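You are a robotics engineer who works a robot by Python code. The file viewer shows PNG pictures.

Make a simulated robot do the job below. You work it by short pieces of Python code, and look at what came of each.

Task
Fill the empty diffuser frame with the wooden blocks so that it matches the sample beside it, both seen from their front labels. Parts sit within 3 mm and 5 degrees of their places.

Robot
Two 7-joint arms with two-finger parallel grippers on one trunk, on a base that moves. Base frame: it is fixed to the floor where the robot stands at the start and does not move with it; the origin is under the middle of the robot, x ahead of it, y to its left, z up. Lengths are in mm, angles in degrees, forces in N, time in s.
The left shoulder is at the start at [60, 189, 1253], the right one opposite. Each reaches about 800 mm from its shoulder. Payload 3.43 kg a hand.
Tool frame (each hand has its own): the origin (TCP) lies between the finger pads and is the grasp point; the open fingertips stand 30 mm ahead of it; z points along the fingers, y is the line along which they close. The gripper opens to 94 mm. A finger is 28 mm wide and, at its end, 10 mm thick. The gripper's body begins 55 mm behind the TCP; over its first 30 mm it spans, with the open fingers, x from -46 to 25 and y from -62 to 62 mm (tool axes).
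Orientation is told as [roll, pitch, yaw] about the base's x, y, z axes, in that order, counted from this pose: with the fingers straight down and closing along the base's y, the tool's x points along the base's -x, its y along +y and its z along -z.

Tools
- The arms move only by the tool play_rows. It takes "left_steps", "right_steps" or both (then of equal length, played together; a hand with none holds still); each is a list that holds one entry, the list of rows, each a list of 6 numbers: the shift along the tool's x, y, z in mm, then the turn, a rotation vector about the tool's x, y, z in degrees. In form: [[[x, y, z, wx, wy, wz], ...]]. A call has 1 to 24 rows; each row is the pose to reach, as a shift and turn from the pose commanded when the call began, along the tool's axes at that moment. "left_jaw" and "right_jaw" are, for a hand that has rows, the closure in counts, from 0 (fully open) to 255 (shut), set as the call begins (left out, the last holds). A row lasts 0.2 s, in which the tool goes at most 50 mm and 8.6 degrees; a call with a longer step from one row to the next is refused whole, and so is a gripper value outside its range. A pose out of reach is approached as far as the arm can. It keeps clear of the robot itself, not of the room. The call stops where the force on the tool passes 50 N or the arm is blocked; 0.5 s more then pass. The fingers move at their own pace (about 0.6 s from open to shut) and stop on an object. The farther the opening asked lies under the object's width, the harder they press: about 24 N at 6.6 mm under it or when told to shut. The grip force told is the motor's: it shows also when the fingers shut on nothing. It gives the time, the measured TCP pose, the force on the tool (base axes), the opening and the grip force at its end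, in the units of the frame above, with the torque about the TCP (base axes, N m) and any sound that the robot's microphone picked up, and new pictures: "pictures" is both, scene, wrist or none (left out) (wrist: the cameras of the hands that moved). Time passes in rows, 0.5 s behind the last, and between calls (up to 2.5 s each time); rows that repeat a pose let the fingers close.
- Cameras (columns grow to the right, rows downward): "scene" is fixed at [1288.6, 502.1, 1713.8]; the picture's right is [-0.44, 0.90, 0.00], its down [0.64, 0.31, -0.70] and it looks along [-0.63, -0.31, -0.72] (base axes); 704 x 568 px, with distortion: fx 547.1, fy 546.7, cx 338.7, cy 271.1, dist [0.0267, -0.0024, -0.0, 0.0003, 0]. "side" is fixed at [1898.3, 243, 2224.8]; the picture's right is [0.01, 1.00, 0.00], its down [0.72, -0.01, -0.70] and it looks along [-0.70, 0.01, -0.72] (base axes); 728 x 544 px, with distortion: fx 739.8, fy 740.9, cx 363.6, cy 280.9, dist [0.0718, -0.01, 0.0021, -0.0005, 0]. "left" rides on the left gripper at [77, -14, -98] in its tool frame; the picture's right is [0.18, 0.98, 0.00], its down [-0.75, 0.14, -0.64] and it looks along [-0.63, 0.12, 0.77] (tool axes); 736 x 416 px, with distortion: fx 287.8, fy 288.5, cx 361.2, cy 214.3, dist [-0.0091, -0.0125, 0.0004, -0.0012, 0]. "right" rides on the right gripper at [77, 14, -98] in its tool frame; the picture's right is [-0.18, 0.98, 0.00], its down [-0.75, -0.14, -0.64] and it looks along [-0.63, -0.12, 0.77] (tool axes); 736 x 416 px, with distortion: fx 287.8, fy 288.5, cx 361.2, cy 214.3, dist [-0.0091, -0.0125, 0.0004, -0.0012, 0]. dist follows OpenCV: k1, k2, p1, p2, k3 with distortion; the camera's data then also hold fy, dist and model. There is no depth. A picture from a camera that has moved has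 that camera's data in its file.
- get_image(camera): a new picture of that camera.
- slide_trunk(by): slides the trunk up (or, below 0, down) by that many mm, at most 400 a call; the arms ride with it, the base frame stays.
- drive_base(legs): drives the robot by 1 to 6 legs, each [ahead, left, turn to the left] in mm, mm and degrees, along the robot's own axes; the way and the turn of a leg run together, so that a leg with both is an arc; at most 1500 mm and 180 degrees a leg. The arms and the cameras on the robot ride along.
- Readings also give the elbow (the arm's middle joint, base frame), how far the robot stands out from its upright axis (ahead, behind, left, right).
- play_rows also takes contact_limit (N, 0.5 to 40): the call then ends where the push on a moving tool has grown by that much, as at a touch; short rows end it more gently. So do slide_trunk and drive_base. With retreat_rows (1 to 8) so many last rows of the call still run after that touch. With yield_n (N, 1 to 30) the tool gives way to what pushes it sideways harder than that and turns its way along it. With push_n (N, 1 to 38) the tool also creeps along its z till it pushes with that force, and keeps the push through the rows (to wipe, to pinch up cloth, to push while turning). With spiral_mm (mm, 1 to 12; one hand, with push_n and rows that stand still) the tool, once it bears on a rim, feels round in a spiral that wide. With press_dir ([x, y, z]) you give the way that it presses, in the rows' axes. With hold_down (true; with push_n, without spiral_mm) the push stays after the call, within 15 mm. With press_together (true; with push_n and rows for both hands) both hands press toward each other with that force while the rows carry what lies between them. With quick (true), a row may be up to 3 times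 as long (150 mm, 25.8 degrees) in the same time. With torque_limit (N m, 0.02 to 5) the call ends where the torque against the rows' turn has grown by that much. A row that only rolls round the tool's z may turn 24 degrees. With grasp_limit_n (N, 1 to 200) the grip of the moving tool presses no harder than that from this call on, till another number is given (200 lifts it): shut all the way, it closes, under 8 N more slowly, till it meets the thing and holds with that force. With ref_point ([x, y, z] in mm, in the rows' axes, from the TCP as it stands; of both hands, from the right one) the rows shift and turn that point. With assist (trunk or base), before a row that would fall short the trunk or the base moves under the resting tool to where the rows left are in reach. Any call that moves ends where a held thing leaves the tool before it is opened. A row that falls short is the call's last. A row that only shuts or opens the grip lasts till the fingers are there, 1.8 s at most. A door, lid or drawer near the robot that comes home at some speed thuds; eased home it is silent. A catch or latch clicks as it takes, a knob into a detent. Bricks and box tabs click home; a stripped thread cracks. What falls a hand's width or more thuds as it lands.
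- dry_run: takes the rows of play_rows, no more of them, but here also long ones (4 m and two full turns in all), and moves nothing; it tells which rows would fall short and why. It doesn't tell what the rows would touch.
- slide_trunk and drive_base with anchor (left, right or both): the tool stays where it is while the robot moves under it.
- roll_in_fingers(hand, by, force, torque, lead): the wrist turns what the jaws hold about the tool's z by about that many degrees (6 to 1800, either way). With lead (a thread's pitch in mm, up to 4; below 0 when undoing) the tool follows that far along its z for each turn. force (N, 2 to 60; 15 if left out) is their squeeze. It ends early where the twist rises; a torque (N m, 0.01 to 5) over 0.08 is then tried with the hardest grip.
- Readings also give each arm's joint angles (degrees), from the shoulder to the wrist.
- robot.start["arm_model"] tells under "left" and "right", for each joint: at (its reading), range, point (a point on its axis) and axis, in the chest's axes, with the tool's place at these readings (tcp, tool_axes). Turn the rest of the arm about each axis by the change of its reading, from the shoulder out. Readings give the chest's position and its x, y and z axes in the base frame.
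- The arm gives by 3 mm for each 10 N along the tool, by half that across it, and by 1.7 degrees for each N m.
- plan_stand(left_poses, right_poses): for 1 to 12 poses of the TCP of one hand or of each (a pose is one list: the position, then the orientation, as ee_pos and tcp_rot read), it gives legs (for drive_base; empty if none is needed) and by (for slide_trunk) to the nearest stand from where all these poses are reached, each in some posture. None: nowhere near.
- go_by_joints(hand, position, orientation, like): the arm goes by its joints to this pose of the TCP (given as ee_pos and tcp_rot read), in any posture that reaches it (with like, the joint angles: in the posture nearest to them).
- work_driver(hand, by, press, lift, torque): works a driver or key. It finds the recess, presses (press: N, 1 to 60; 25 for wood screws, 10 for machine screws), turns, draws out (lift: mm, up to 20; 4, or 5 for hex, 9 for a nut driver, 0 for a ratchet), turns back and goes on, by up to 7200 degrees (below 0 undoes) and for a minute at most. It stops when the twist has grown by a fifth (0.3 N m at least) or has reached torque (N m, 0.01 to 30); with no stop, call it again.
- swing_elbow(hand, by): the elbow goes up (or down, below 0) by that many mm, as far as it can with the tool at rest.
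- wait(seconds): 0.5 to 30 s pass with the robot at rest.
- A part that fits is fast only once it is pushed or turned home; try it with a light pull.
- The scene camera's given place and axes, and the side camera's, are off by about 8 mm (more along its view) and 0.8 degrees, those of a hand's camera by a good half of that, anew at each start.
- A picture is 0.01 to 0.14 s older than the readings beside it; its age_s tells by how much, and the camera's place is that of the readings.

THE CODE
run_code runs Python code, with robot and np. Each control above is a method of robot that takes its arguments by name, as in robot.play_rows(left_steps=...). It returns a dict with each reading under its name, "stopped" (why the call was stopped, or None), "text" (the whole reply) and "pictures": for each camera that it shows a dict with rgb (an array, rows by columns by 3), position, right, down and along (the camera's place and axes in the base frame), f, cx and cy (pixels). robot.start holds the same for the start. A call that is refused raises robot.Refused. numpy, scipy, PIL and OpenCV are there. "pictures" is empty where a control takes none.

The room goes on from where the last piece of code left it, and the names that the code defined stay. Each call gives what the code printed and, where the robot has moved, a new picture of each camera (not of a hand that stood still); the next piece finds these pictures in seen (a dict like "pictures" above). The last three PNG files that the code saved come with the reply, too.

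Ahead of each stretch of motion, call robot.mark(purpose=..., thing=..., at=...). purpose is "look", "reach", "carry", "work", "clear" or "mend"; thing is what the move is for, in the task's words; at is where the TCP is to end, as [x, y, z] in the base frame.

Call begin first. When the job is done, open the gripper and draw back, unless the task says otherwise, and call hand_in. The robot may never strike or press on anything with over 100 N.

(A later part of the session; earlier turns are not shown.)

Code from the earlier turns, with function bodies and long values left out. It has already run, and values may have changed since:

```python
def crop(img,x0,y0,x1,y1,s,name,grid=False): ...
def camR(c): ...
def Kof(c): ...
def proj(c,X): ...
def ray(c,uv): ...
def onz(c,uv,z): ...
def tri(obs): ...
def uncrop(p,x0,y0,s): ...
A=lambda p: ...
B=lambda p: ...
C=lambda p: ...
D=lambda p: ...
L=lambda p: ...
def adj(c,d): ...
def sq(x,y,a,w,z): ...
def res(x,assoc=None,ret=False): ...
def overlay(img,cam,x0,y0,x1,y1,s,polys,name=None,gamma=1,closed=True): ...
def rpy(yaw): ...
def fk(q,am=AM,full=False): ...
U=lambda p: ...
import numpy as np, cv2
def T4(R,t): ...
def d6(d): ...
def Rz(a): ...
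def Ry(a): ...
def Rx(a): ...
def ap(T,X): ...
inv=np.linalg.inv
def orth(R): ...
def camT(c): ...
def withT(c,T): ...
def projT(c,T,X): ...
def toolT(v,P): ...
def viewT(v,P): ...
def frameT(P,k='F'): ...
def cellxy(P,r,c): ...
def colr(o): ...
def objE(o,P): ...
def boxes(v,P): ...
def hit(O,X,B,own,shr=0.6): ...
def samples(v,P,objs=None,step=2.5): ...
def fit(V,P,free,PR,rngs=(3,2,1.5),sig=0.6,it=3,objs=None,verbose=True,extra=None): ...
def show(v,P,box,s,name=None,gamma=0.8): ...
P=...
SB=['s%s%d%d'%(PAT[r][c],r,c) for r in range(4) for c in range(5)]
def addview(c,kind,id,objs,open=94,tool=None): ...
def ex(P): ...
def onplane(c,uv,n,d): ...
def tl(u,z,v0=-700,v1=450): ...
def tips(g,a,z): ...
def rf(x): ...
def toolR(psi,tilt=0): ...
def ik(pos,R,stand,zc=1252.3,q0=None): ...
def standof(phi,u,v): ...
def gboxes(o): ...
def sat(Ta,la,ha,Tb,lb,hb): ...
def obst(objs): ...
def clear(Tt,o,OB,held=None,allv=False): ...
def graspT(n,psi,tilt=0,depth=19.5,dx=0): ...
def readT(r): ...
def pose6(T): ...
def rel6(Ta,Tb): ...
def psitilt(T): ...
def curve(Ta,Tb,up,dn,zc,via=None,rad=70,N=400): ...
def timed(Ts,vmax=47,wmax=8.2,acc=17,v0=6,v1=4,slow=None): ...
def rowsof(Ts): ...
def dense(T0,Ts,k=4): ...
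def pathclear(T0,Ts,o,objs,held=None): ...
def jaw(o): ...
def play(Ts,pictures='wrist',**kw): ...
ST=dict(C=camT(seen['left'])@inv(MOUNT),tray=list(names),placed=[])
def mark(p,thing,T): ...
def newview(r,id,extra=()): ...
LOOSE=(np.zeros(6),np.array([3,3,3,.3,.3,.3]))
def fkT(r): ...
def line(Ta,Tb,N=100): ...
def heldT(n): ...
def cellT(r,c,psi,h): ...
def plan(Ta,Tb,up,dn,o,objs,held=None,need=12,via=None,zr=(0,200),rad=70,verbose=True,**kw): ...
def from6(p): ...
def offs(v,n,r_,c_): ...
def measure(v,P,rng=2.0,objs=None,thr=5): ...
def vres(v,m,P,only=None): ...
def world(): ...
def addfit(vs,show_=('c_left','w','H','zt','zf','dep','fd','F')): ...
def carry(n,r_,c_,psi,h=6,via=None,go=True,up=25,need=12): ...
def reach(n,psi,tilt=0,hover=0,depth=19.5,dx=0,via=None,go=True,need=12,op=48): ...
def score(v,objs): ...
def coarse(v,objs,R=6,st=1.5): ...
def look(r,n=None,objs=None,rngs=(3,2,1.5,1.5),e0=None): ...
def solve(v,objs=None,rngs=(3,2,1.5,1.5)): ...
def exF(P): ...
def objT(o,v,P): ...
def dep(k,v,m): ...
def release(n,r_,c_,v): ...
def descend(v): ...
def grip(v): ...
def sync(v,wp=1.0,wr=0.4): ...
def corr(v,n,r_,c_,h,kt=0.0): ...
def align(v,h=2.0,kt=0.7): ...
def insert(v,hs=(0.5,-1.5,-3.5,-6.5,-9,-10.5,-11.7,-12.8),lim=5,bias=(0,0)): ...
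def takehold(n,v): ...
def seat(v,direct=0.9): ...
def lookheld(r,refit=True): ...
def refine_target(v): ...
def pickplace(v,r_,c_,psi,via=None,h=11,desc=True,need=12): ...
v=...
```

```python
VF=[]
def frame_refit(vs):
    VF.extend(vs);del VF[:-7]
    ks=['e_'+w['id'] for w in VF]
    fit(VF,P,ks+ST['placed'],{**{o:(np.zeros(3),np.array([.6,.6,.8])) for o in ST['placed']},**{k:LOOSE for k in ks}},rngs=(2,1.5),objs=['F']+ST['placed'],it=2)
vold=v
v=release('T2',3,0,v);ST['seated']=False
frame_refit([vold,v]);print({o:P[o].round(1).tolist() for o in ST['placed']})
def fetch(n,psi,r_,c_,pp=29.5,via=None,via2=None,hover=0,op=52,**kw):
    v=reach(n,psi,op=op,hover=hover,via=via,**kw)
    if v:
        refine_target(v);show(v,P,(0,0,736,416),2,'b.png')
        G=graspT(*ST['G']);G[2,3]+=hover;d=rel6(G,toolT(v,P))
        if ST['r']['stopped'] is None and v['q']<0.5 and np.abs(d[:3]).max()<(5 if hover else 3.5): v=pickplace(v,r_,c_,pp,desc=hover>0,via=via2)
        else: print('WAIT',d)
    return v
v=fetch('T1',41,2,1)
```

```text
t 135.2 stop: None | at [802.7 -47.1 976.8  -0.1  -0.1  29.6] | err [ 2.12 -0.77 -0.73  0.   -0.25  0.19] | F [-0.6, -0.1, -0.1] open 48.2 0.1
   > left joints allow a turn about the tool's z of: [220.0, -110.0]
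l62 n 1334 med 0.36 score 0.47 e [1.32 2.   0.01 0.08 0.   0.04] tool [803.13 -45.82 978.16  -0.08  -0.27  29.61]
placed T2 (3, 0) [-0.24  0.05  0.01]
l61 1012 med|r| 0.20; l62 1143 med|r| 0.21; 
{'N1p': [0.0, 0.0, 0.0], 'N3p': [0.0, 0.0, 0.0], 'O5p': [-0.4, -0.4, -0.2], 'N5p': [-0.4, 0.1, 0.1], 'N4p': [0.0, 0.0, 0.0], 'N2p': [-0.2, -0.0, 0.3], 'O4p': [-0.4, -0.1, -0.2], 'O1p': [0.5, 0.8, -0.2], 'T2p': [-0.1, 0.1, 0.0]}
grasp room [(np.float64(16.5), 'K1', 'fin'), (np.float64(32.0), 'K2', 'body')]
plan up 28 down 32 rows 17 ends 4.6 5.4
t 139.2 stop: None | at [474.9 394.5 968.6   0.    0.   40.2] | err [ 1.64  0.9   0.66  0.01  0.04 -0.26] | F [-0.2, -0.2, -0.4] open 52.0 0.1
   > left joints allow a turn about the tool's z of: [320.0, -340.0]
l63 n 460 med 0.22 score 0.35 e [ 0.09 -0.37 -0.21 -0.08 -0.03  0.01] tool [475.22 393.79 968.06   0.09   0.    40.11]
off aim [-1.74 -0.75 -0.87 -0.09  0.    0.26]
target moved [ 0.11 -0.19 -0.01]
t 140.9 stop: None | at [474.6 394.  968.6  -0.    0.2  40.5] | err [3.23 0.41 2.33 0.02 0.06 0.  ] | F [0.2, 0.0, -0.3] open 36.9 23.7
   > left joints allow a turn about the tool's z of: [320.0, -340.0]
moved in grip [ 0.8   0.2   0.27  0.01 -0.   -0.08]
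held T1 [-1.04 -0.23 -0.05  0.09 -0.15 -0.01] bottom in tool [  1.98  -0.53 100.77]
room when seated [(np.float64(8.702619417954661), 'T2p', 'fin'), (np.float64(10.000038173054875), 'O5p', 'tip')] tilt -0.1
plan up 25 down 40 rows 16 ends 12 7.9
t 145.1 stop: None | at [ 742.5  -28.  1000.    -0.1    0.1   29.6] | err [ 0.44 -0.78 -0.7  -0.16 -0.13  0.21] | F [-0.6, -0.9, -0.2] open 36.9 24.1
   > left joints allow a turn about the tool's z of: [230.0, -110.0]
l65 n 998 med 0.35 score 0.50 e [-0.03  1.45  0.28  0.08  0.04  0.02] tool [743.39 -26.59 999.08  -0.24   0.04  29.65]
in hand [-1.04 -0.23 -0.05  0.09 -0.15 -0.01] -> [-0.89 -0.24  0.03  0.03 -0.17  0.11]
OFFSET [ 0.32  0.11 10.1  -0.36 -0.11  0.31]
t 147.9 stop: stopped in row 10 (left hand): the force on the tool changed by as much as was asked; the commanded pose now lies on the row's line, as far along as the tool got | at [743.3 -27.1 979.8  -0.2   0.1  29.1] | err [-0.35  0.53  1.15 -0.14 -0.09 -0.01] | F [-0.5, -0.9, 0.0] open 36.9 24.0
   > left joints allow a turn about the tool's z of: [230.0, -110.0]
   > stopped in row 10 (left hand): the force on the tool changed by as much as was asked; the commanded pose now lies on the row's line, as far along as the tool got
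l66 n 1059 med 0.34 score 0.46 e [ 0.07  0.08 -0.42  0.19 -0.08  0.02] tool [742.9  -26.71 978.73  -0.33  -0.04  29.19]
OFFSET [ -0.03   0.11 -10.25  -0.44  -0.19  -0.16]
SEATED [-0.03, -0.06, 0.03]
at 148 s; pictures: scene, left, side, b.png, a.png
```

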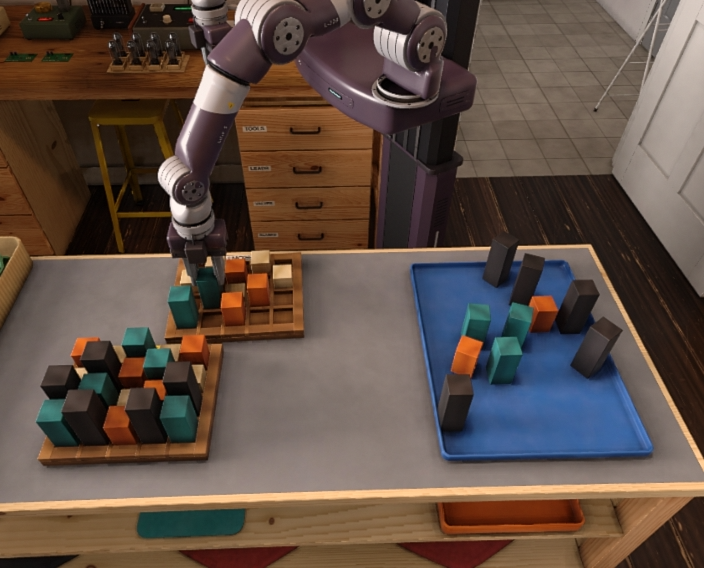

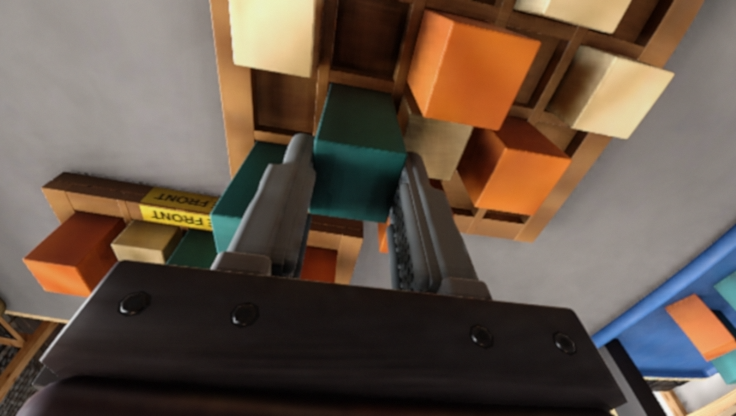

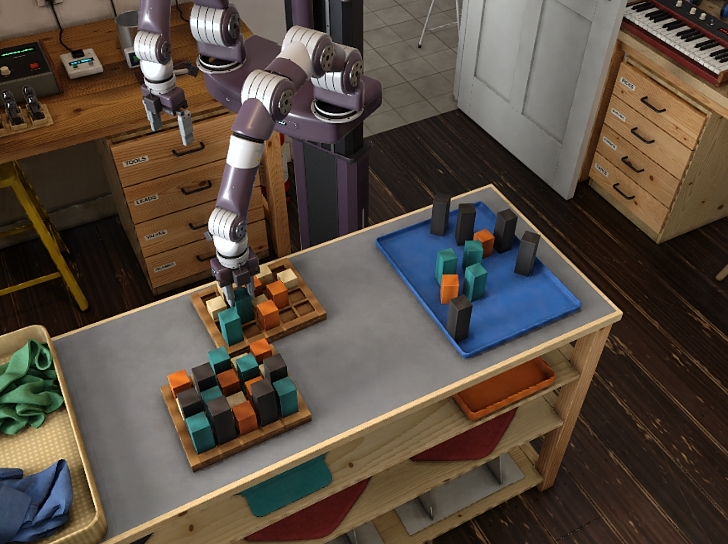

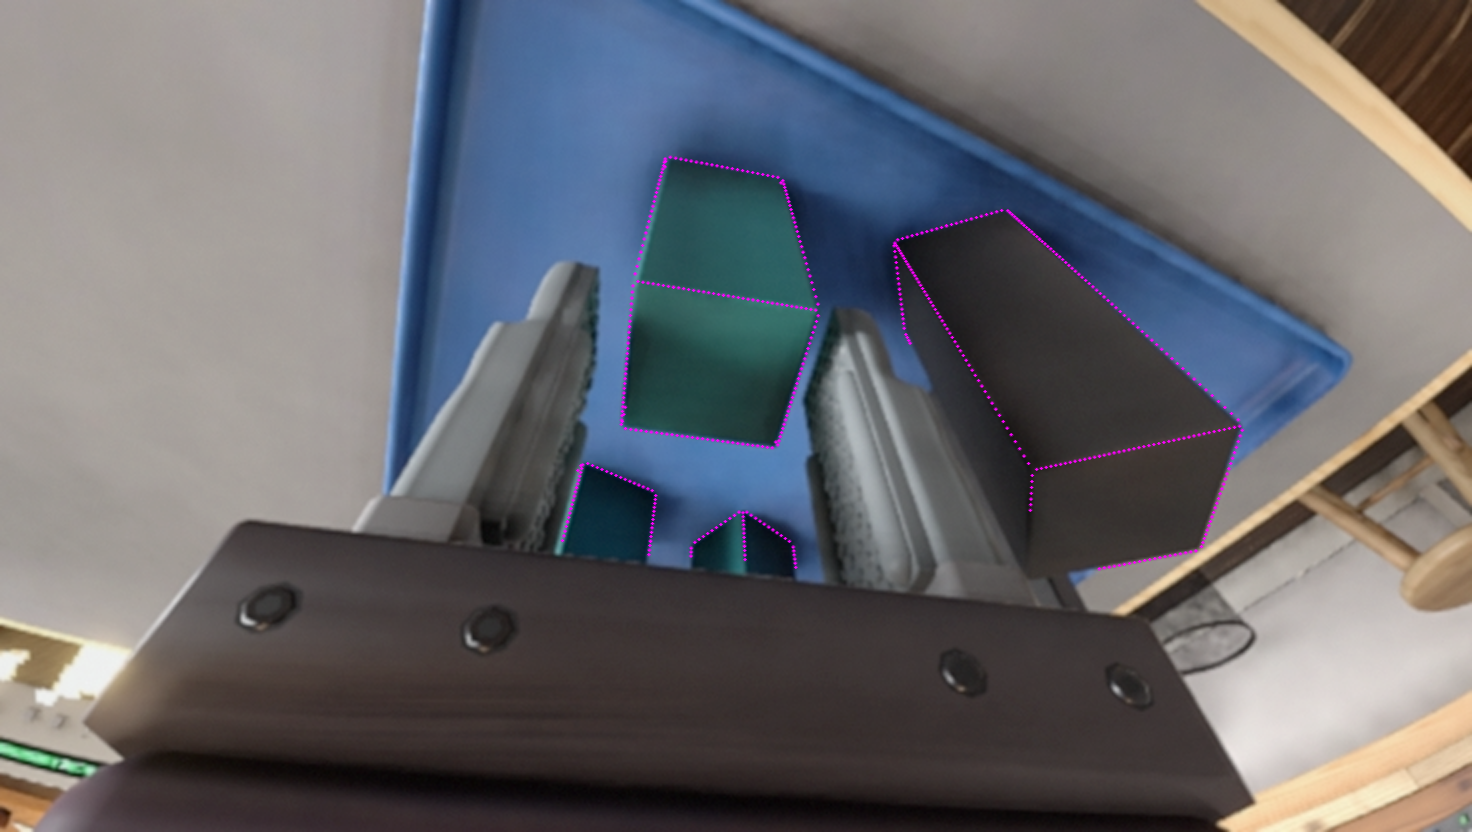

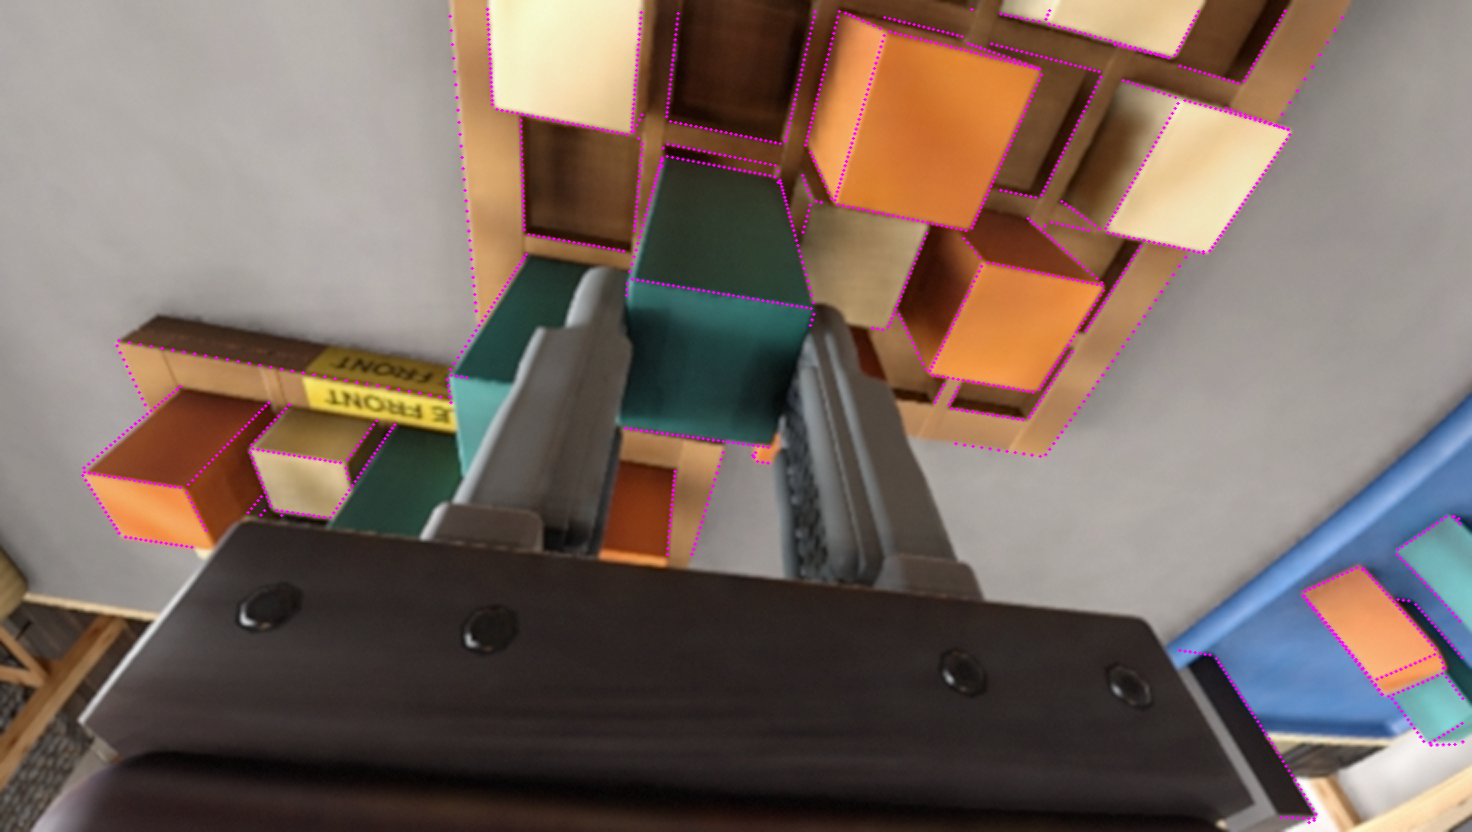

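```python
_carry=carry
def carry(n,r_,c_,psi,h=11,via=None,go=True,up=25,need=12):
    Hh=heldT(n);Tp=cellT(r_,c_,psi,-10.4)@inv(Hh)
    assert clear(Tp,48.4,obst(ST['placed']+SB))[0]>2.5,'too tight'
    return _carry(n,r_,c_,psi,h,via,go,up,need)
def done(v):
    n,r_,c_=ST['cell'];vold=v;v=release(n,r_,c_,v);ST['seated']=False;frame_refit([v]);return v
v=done(v)
v=fetch('T5',28,1,3,depth=18.5)
```

```text
t 148.4 stop: None | at [743.  -26.8 979.8  -0.1   0.2  29.1] | err [-0.29  0.19 -0.47 -0.1  -0.05 -0.01] | F [0.1, -0.4, -0.1] open 48.1 0.1
   > left joints allow a turn about the tool's z of: [230.0, -110.0]
l67 n 1390 med 0.36 score 0.46 e [ 0.1  -0.22 -0.19  0.06 -0.07  0.08] tool [742.63 -26.76 978.46  -0.16   0.01  29.12]
placed T1 (2, 1) [-0.46  0.54  0.64]
l61 1009 med|r| 0.22; l62 1124 med|r| 0.23; l67 1199 med|r| 0.27; 
grasp room [(np.float64(5.9), 'O3', 'tip'), (np.float64(32.4), 'T4', 'body')]
plan up 28 down 32 rows 17 ends 4.5 5.4
t 153.0 stop: None | at [657.6 526.1 970.2   0.1   0.   28.1] | err [ 2.67  0.1   0.68  0.07 -0.19  0.15] | F [-1.0, 0.3, -0.7] open 52.2 0.0
   > left joints allow a turn about the tool's z of: [150.0, -190.0]
l68 n 966 med 0.31 score 0.38 e [ 0.93 -0.14 -0.92  0.05 -0.06  0.07] tool [657.22 526.47 969.79   0.02  -0.25  28.09]
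off aim [-1.47 -1.3  -1.6  -0.02 -0.25 -0.08]
target moved [-0.2  -0.21 -0.43]
t 154.0 stop: None | at [657.9 526.3 970.1   0.    0.2  28.1] | err [ 3.87 -0.75  1.37 -0.04  0.1   0.09] | F [-0.4, -0.2, 0.0] open 37.3 24.2
   > left joints allow a turn about the tool's z of: [150.0, -190.0]
moved in grip [-0.21 -0.06  0.12  0.07  0.1   0.01]
held T5 [ 0.53  0.45 -0.02 -0.02 -0.14 -0.02] bottom in tool [  1.62   0.15 102.49]
room when seated [(np.float64(7.689882472941719), 'O1p', 'tip'), (np.float64(10.268812218364197), 'O4p', 'tip')] tilt -0.0
plan up 70 down 55 rows 17 ends 7.8 7.5
t 158.0 stop: None | at [ 656.9   27.3 1000.3    0.3   -0.2   29.3] | err [-0.5  -1.46 -2.18  0.22 -0.29 -0.09] | F [0.1, -0.4, -0.6] open 37.3 23.6
   > left joints allow a turn about the tool's z of: [220.0, -110.0]
l70 n 973 med 0.31 score 0.52 e [0.12 0.85 0.28 0.1  0.03 0.15] tool [657.48  28.6  999.33   0.12  -0.23  29.23]
in hand [ 0.53  0.45 -0.02 -0.02 -0.14 -0.02] -> [ 0.31 -0.04  0.06  0.03 -0.04  0.1 ]
OFFSET [-1.03 -0.44  8.61  0.18 -0.16 -0.13]
t 158.7 stop: None | at [657.7  29.  995.2   0.3  -0.1  29.3] | err [-2.35 -0.08 -1.45  0.29 -0.22 -0.27] | F [-0.4, -0.4, -1.1] open 37.3 24.4
   > left joints allow a turn about the tool's z of: [220.0, -110.0]
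l71 n 973 med 0.31 score 0.52 e [-0.72 -0.29  0.61  0.12 -0.02  0.06] tool [657.58  30.27 994.12   0.17  -0.21  29.24]
OFFSET [-0.15  1.04  3.4   0.23 -0.15 -0.12]
t 161.3 stop: stopped in row 9 (left hand): the force on the tool changed by as much as was asked; the commanded pose now lies on the row's line, as far along as the tool got | at [658.2  27.5 981.3   0.4  -0.2  29.3] | err [-0.65 -0.18  1.15  0.35 -0.28 -0.22] | F [-0.7, 0.4, -1.0] open 37.3 23.5
   > left joints allow a turn about the tool's z of: [230.0, -110.0]
   > stopped in row 9 (left hand): the force on the tool changed by as much as was asked; the commanded pose now lies on the row's line, as far along as the tool got
l72 n 1009 med 0.33 score 0.52 e [ 1.16 -0.17  1.28  0.05 -0.05  0.18] tool [658.19  28.46 979.83   0.31  -0.3   29.27]
OFFSET [ -0.35  -0.59 -10.89   0.37  -0.23  -0.09]
SEATED [0.0, -0.05, 0.01]
at 161 s; pictures: scene, left, side, b.png, a.png
```

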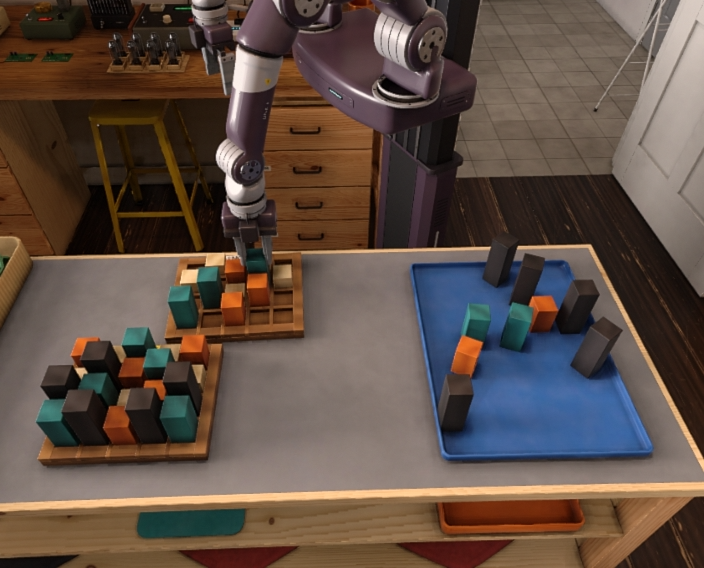

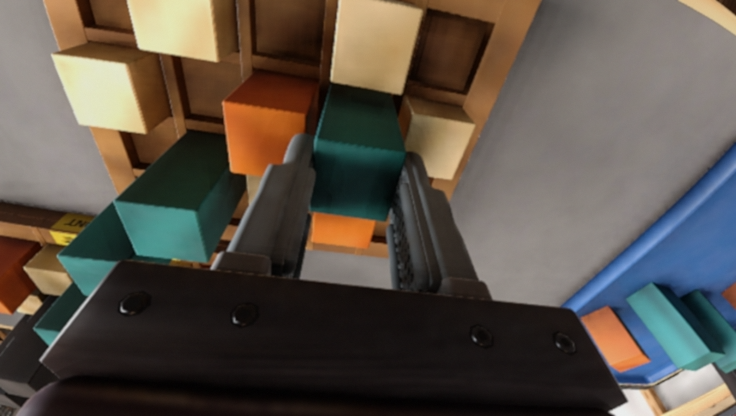

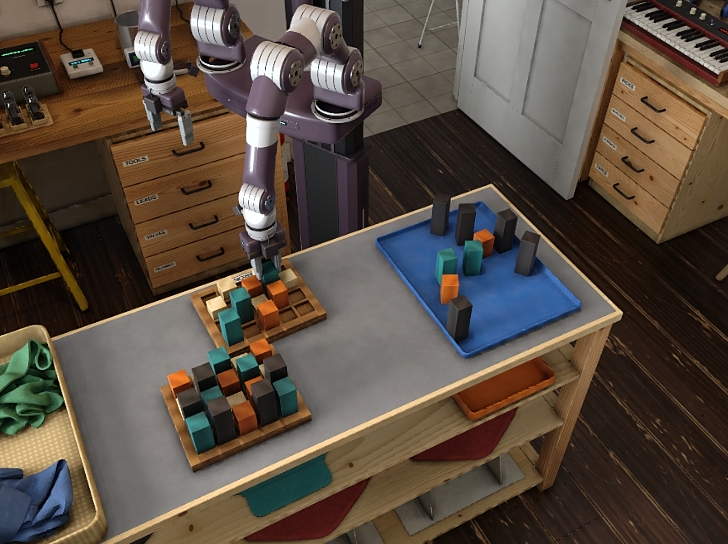

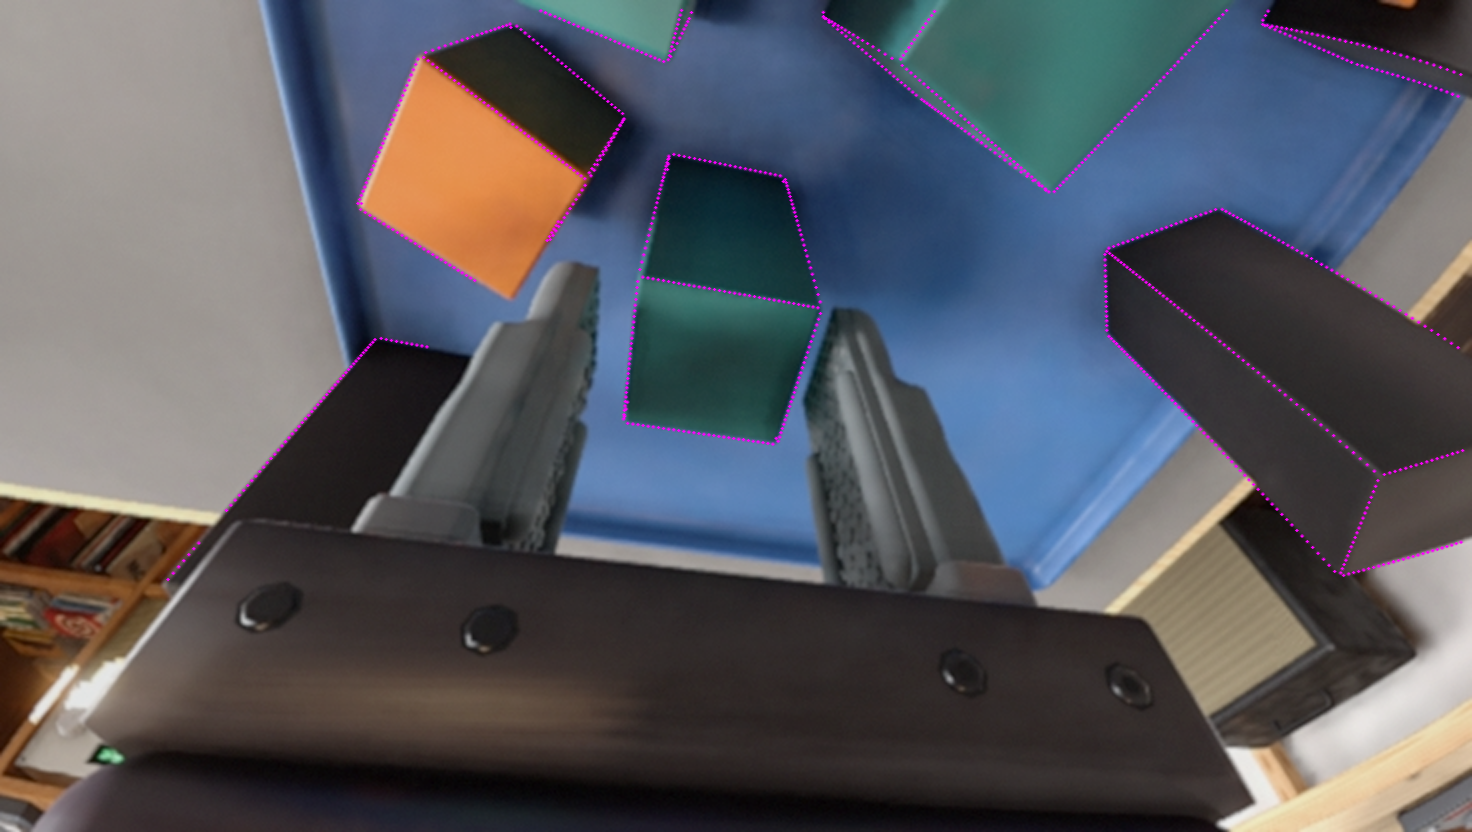

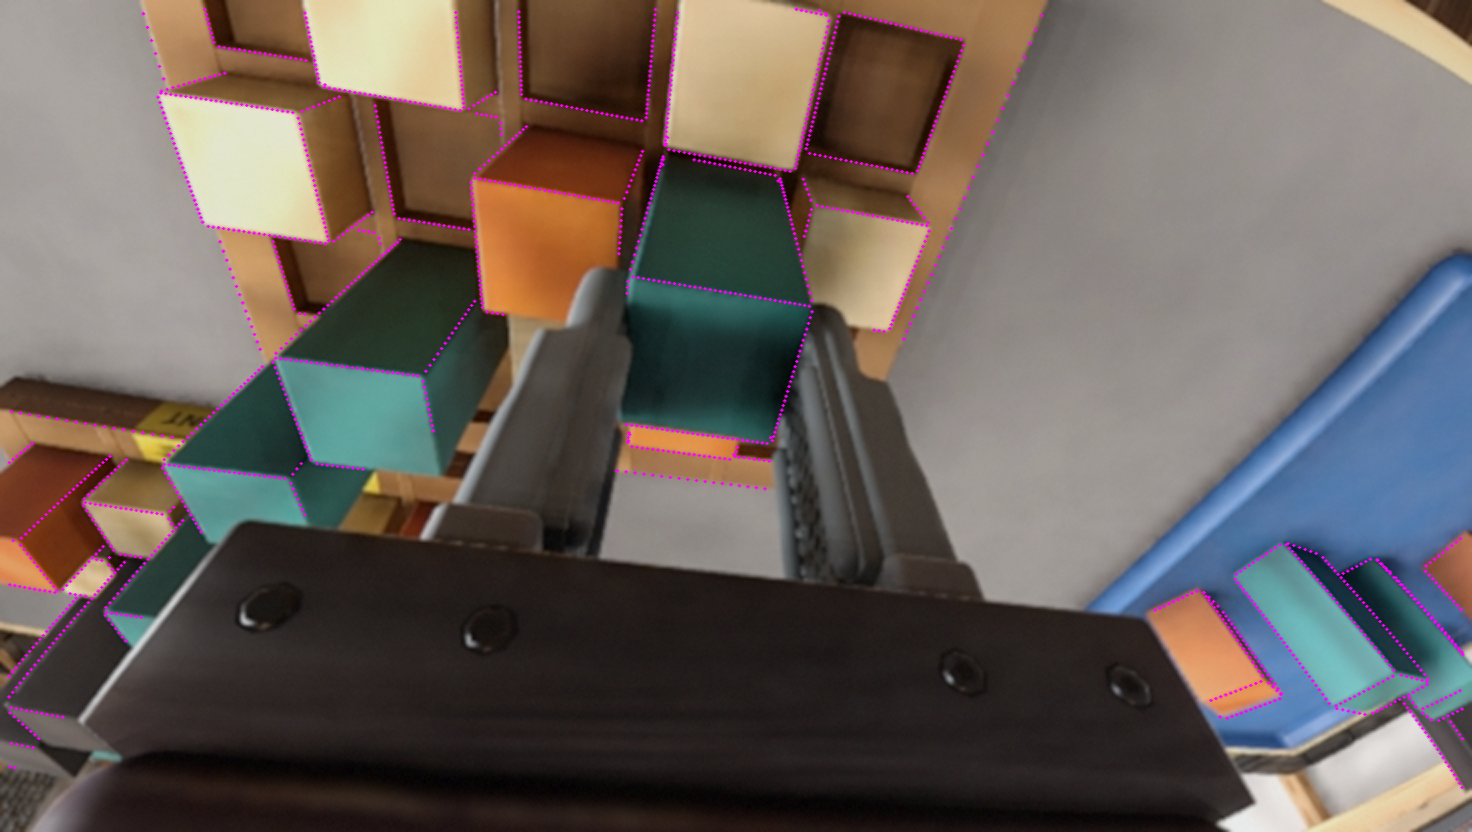

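```python
v=done(v)
v=fetch('T4',5,3,4,hover=32,op=48,need=14)
```

```text
t 162.2 stop: None | at [657.9  27.8 981.3   0.3  -0.2  29.4] | err [ 0.52  1.06  1.31  0.26 -0.24 -0.2 ] | F [1.0, 0.2, 0.2] open 48.0 0.1
   > left joints allow a turn about the tool's z of: [230.0, -110.0]
l73 n 1547 med 0.32 score 0.50 e [ 1.18 -0.31  1.19 -0.   -0.09  0.18] tool [657.84  28.68 979.95   0.26  -0.29  29.28]
placed T5 (1, 3) [-0.77 -0.24  0.27]
l61 1006 med|r| 0.22; l62 1119 med|r| 0.24; l67 1199 med|r| 0.28; l73 1253 med|r| 0.28; 
grasp room [(np.float64(10.9), 'T3', 'fin'), (np.float64(20.4), 'O2', 'tip')]
plan up 28 down 8 rows 16 ends 5.0 12.0
t 166.5 stop: None | at [570.5 529.3 999.9  -0.1  -0.2   6. ] | err [ 1.05 -0.28  0.37 -0.03 -0.27  0.08] | F [0.4, -1.1, -0.6] open 48.0 0.0
   > left joints allow a turn about the tool's z of: [120.0, -220.0]
l74 n 754 med 0.42 score 0.40 e [0.53 0.27 0.15 0.14 0.09 0.11] tool [571.04 530.46 999.41  -0.18  -0.18   5.86]
off aim [-0.49 -0.12 -0.22  0.18 -0.18  0.03]
target moved [-0.44  0.05 -0.46]
t 167.4 stop: None | at [568.7 530.  966.4  -0.3   0.    5.3] | err [-0.91 -1.04 -1.23 -0.18 -0.06  0.  ] | F [0.2, -0.6, 0.1] open 48.0 0.0
   > left joints allow a turn about the tool's z of: [120.0, -220.0]
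l75 n 792 med 0.37 score 0.40 e [ 0.05  0.73 -0.77  0.14  0.1   0.24] tool [569.07 530.27 966.73  -0.34  -0.05   5.28]
off aim [ 1.06 -0.21  0.46  0.34 -0.05  0.15]
t 168.5 stop: None | at [570.1 530.2 967.   -0.4   0.    5.3] | err [ 0.72 -0.77 -0.11 -0.25 -0.   -0.01] | F [0.2, -0.5, 0.5] open 37.0 23.5
   > left joints allow a turn about the tool's z of: [120.0, -220.0]
moved in grip [-0.47  0.19 -0.42  0.02 -0.06  0.02]
held T4 [ 0.77  0.59 -0.07 -0.08 -0.05  0.03] bottom in tool [ -1.15   0.29 100.09]
room when seated [(np.float64(11.767078966920621), 'O4p', 'tip'), (np.float64(32.42102524145542), 'O5p', 'fin')] tilt 0.1
plan up 85 down 10 rows 15 ends 12 8.7
t 172.0 stop: None | at [713.1 114.  998.8   0.1  -0.1  29.5] | err [ 1.33  0.53 -1.    0.13 -0.2   0.12] | F [1.2, -0.2, -0.8] open 37.0 23.6
   > left joints allow a turn about the tool's z of: [210.0, -130.0]
l77 n 594 med 0.23 score 0.57 e [ 1.45  0.27  0.77 -0.01 -0.07 -0.  ] tool [713.25 112.89 997.61   0.14  -0.34  29.54]
in hand [ 0.77  0.59 -0.07 -0.08 -0.05  0.03] -> [ 0.69  0.04  0.08 -0.19 -0.07  0.09]
OFFSET [ 0.36 -0.23  9.37  0.31 -0.29  0.18]
t 174.8 stop: stopped in row 10 (left hand): the force on the tool changed by as much as was asked; the commanded pose now lies on the row's line, as far along as the tool got | at [711.2 112.  978.9   0.2  -0.2  29.4] | err [ 1.45 -1.36  1.31  0.19 -0.22  0.1 ] | F [-0.7, 0.1, 0.5] open 37.0 23.9
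   > left joints allow a turn about the tool's z of: [210.0, -130.0]
   > stopped in row 10 (left hand): the force on the tool changed by as much as was asked; the commanded pose now lies on the row's line, as far along as the tool got
l78 n 592 med 0.20 score 0.52 e [ 0.91  1.2   0.84 -0.04 -0.17 -0.11] tool [712.89 112.   977.69   0.23  -0.46  29.49]
OFFSET [ -0.17  -0.66 -10.54   0.4   -0.41   0.13]
SEATED [-0.05, -0.03, 0.01]
at 175 s; pictures: scene, left, side, b.png, a.png
```

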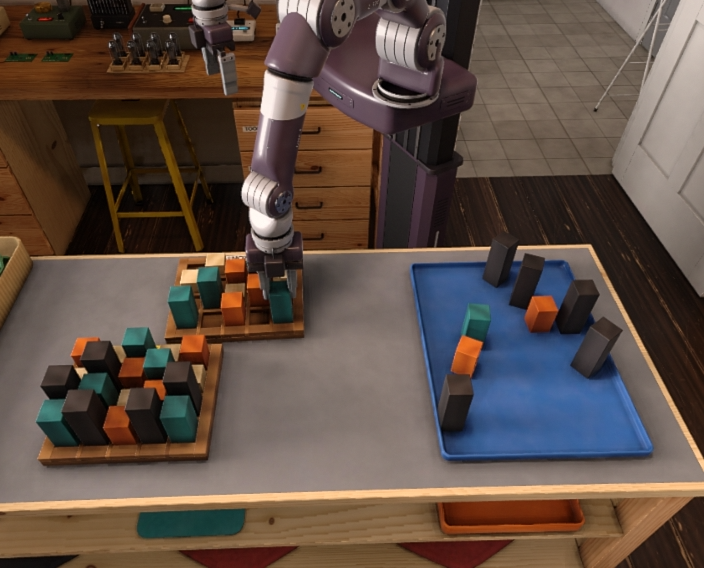

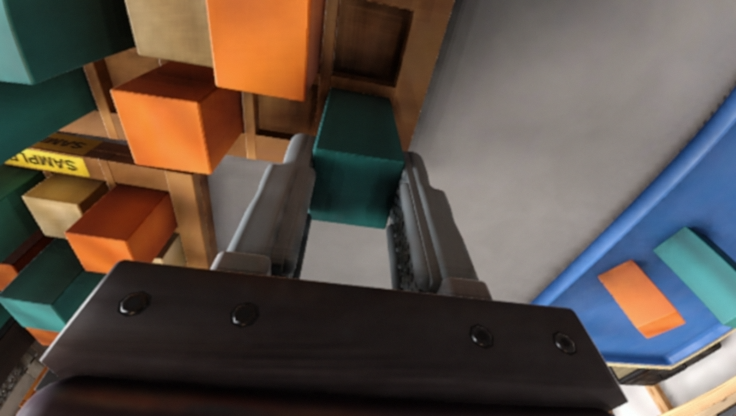

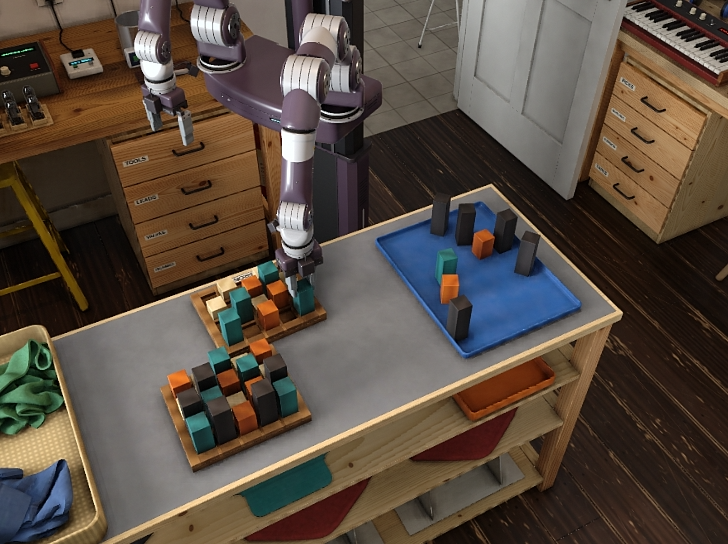

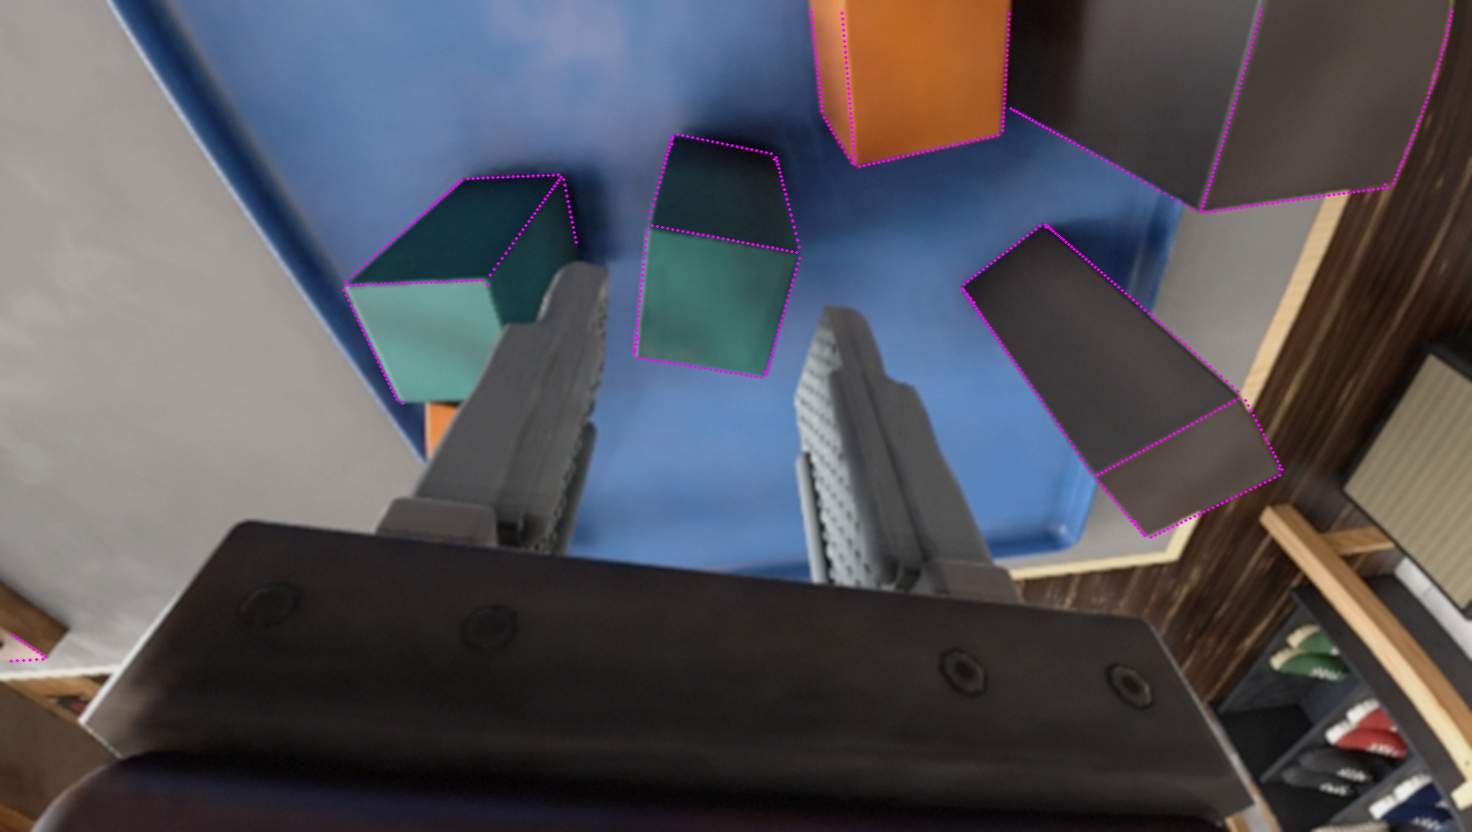

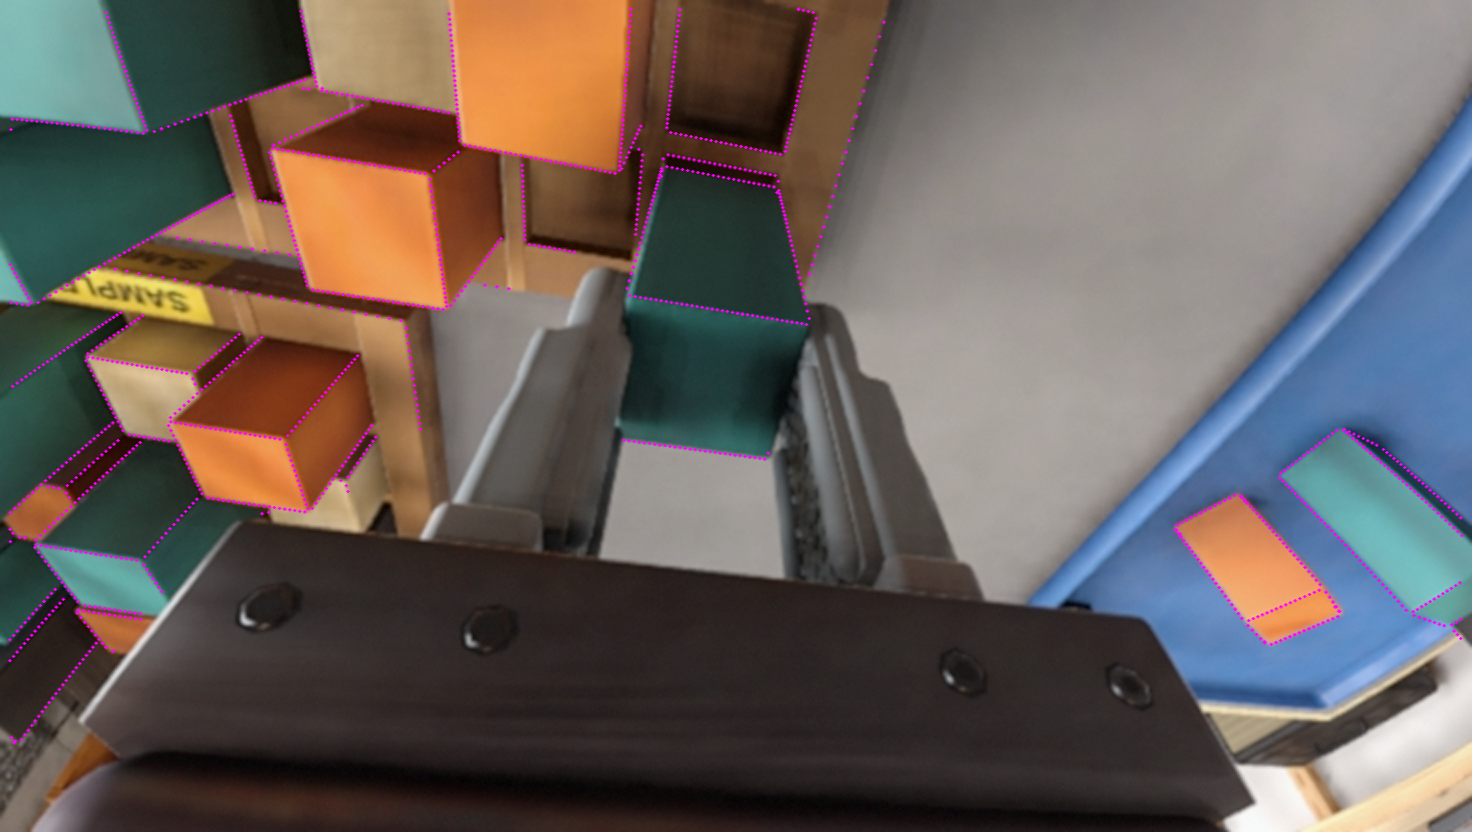

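```python
v=done(v)
v=fetch('T3',18,0,2)
```

```text
t 176.3 stop: None | at [712.8 112.3 976.5   0.1  -0.1  29.4] | err [-0.05  0.5   1.76  0.05 -0.04  0.07] | F [0.3, 0.2, 0.8] open 48.3 0.2
   > left joints allow a turn about the tool's z of: [210.0, -130.0]
l79 n 1151 med 0.27 score 0.48 e [-0.35  0.13  2.19 -0.12 -0.12 -0.05] tool [713.09 112.79 977.27   0.17  -0.22  29.4 ]
placed T4 (3, 4) [-0.48 -0.27  0.62]
l61 1004 med|r| 0.21; l62 1121 med|r| 0.24; l67 1199 med|r| 0.28; l73 1252 med|r| 0.28; l79 763 med|r| 0.21; 
grasp room [(np.float64(22.8), 'O3', 'tip'), (np.float64(54.9), 'K2', 'fin')]
plan up 28 down 32 rows 13 ends 4.9 5.4
t 179.3 stop: None | at [601.7 461.9 969.1   0.1  -0.1  18.1] | err [-1.84  0.35  0.31  0.01 -0.07  0.2 ] | F [0.1, -0.7, 0.4] open 52.2 0.0
   > left joints allow a turn about the tool's z of: [140.0, -190.0]
l80 n 805 med 0.38 score 0.39 e [-1.47 -0.05  0.03  0.    0.05  0.05] tool [601.62 462.3  967.47   0.    -0.01  18.25]
off aim [ 0.16  0.86 -0.28 -0.   -0.01 -0.15]
target moved [ 0.25  0.41 -0.3 ]
t 180.3 stop: None | at [602.2 461.4 969.2   0.1   0.   18.1] | err [ 0.5  -0.7   0.17  0.02  0.04  0.02] | F [-0.1, 0.1, 0.2] open 37.4 24.0
   > left joints allow a turn about the tool's z of: [140.0, -190.0]
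moved in grip [-0.26 -0.51 -0.21 -0.03  0.04  0.03]
held T3 [ 0.39  0.59 -0.01 -0.2   0.14  0.02] bottom in tool [ -0.73   0.29 100.71]
room when seated [(np.float64(11.134320633041689), 'T5p', 'fin'), (np.float64(13.778325676819076), 'O1p', 'tip')] tilt 0.1
plan up 25 down 70 rows 17 ends 12 7.7
t 184.2 stop: None | at [ 638.4  -35.6 1000.3    0.2    0.1   29.6] | err [ 0.56 -0.23 -0.96  0.27 -0.02  0.3 ] | F [0.0, 0.1, -0.4] open 37.4 23.7
   > left joints allow a turn about the tool's z of: [230.0, -100.0]
l82 n 669 med 0.20 score 0.55 e [ 0.03  0.55 -0.08  0.18  0.07  0.21] tool [639.16 -34.27 999.14   0.09  -0.07  29.53]
in hand [ 0.39  0.59 -0.01 -0.2   0.14  0.02] -> [ 0.06  1.04  0.03 -0.12  0.14 -0.13]
OFFSET [-0.09  0.68 10.17  0.03  0.05 -0.05]
t 187.1 stop: stopped in row 10 (left hand): the force on the tool changed by as much as was asked; the commanded pose now lies on the row's line, as far along as the tool got | at [639.5 -36.3 979.9   0.3   0.   29.6] | err [-0.3  -0.8   2.16  0.29 -0.12  0.2 ] | F [-0.2, 0.3, 0.2] open 37.4 23.7
   > left joints allow a turn about the tool's z of: [230.0, -100.0]
   > stopped in row 10 (left hand): the force on the tool changed by as much as was asked; the commanded pose now lies on the row's line, as far along as the tool got
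l83 n 652 med 0.20 score 0.57 e [-1.3   1.39  1.03  0.11  0.18  0.14] tool [639.49 -34.03 978.18   0.18  -0.06  29.54]
OFFSET [  0.31   0.9  -10.79   0.12   0.06  -0.04]
SEATED [0.08, -0.01, 0.05]
at 187 s; pictures: scene, left, side, b.png, a.png
```

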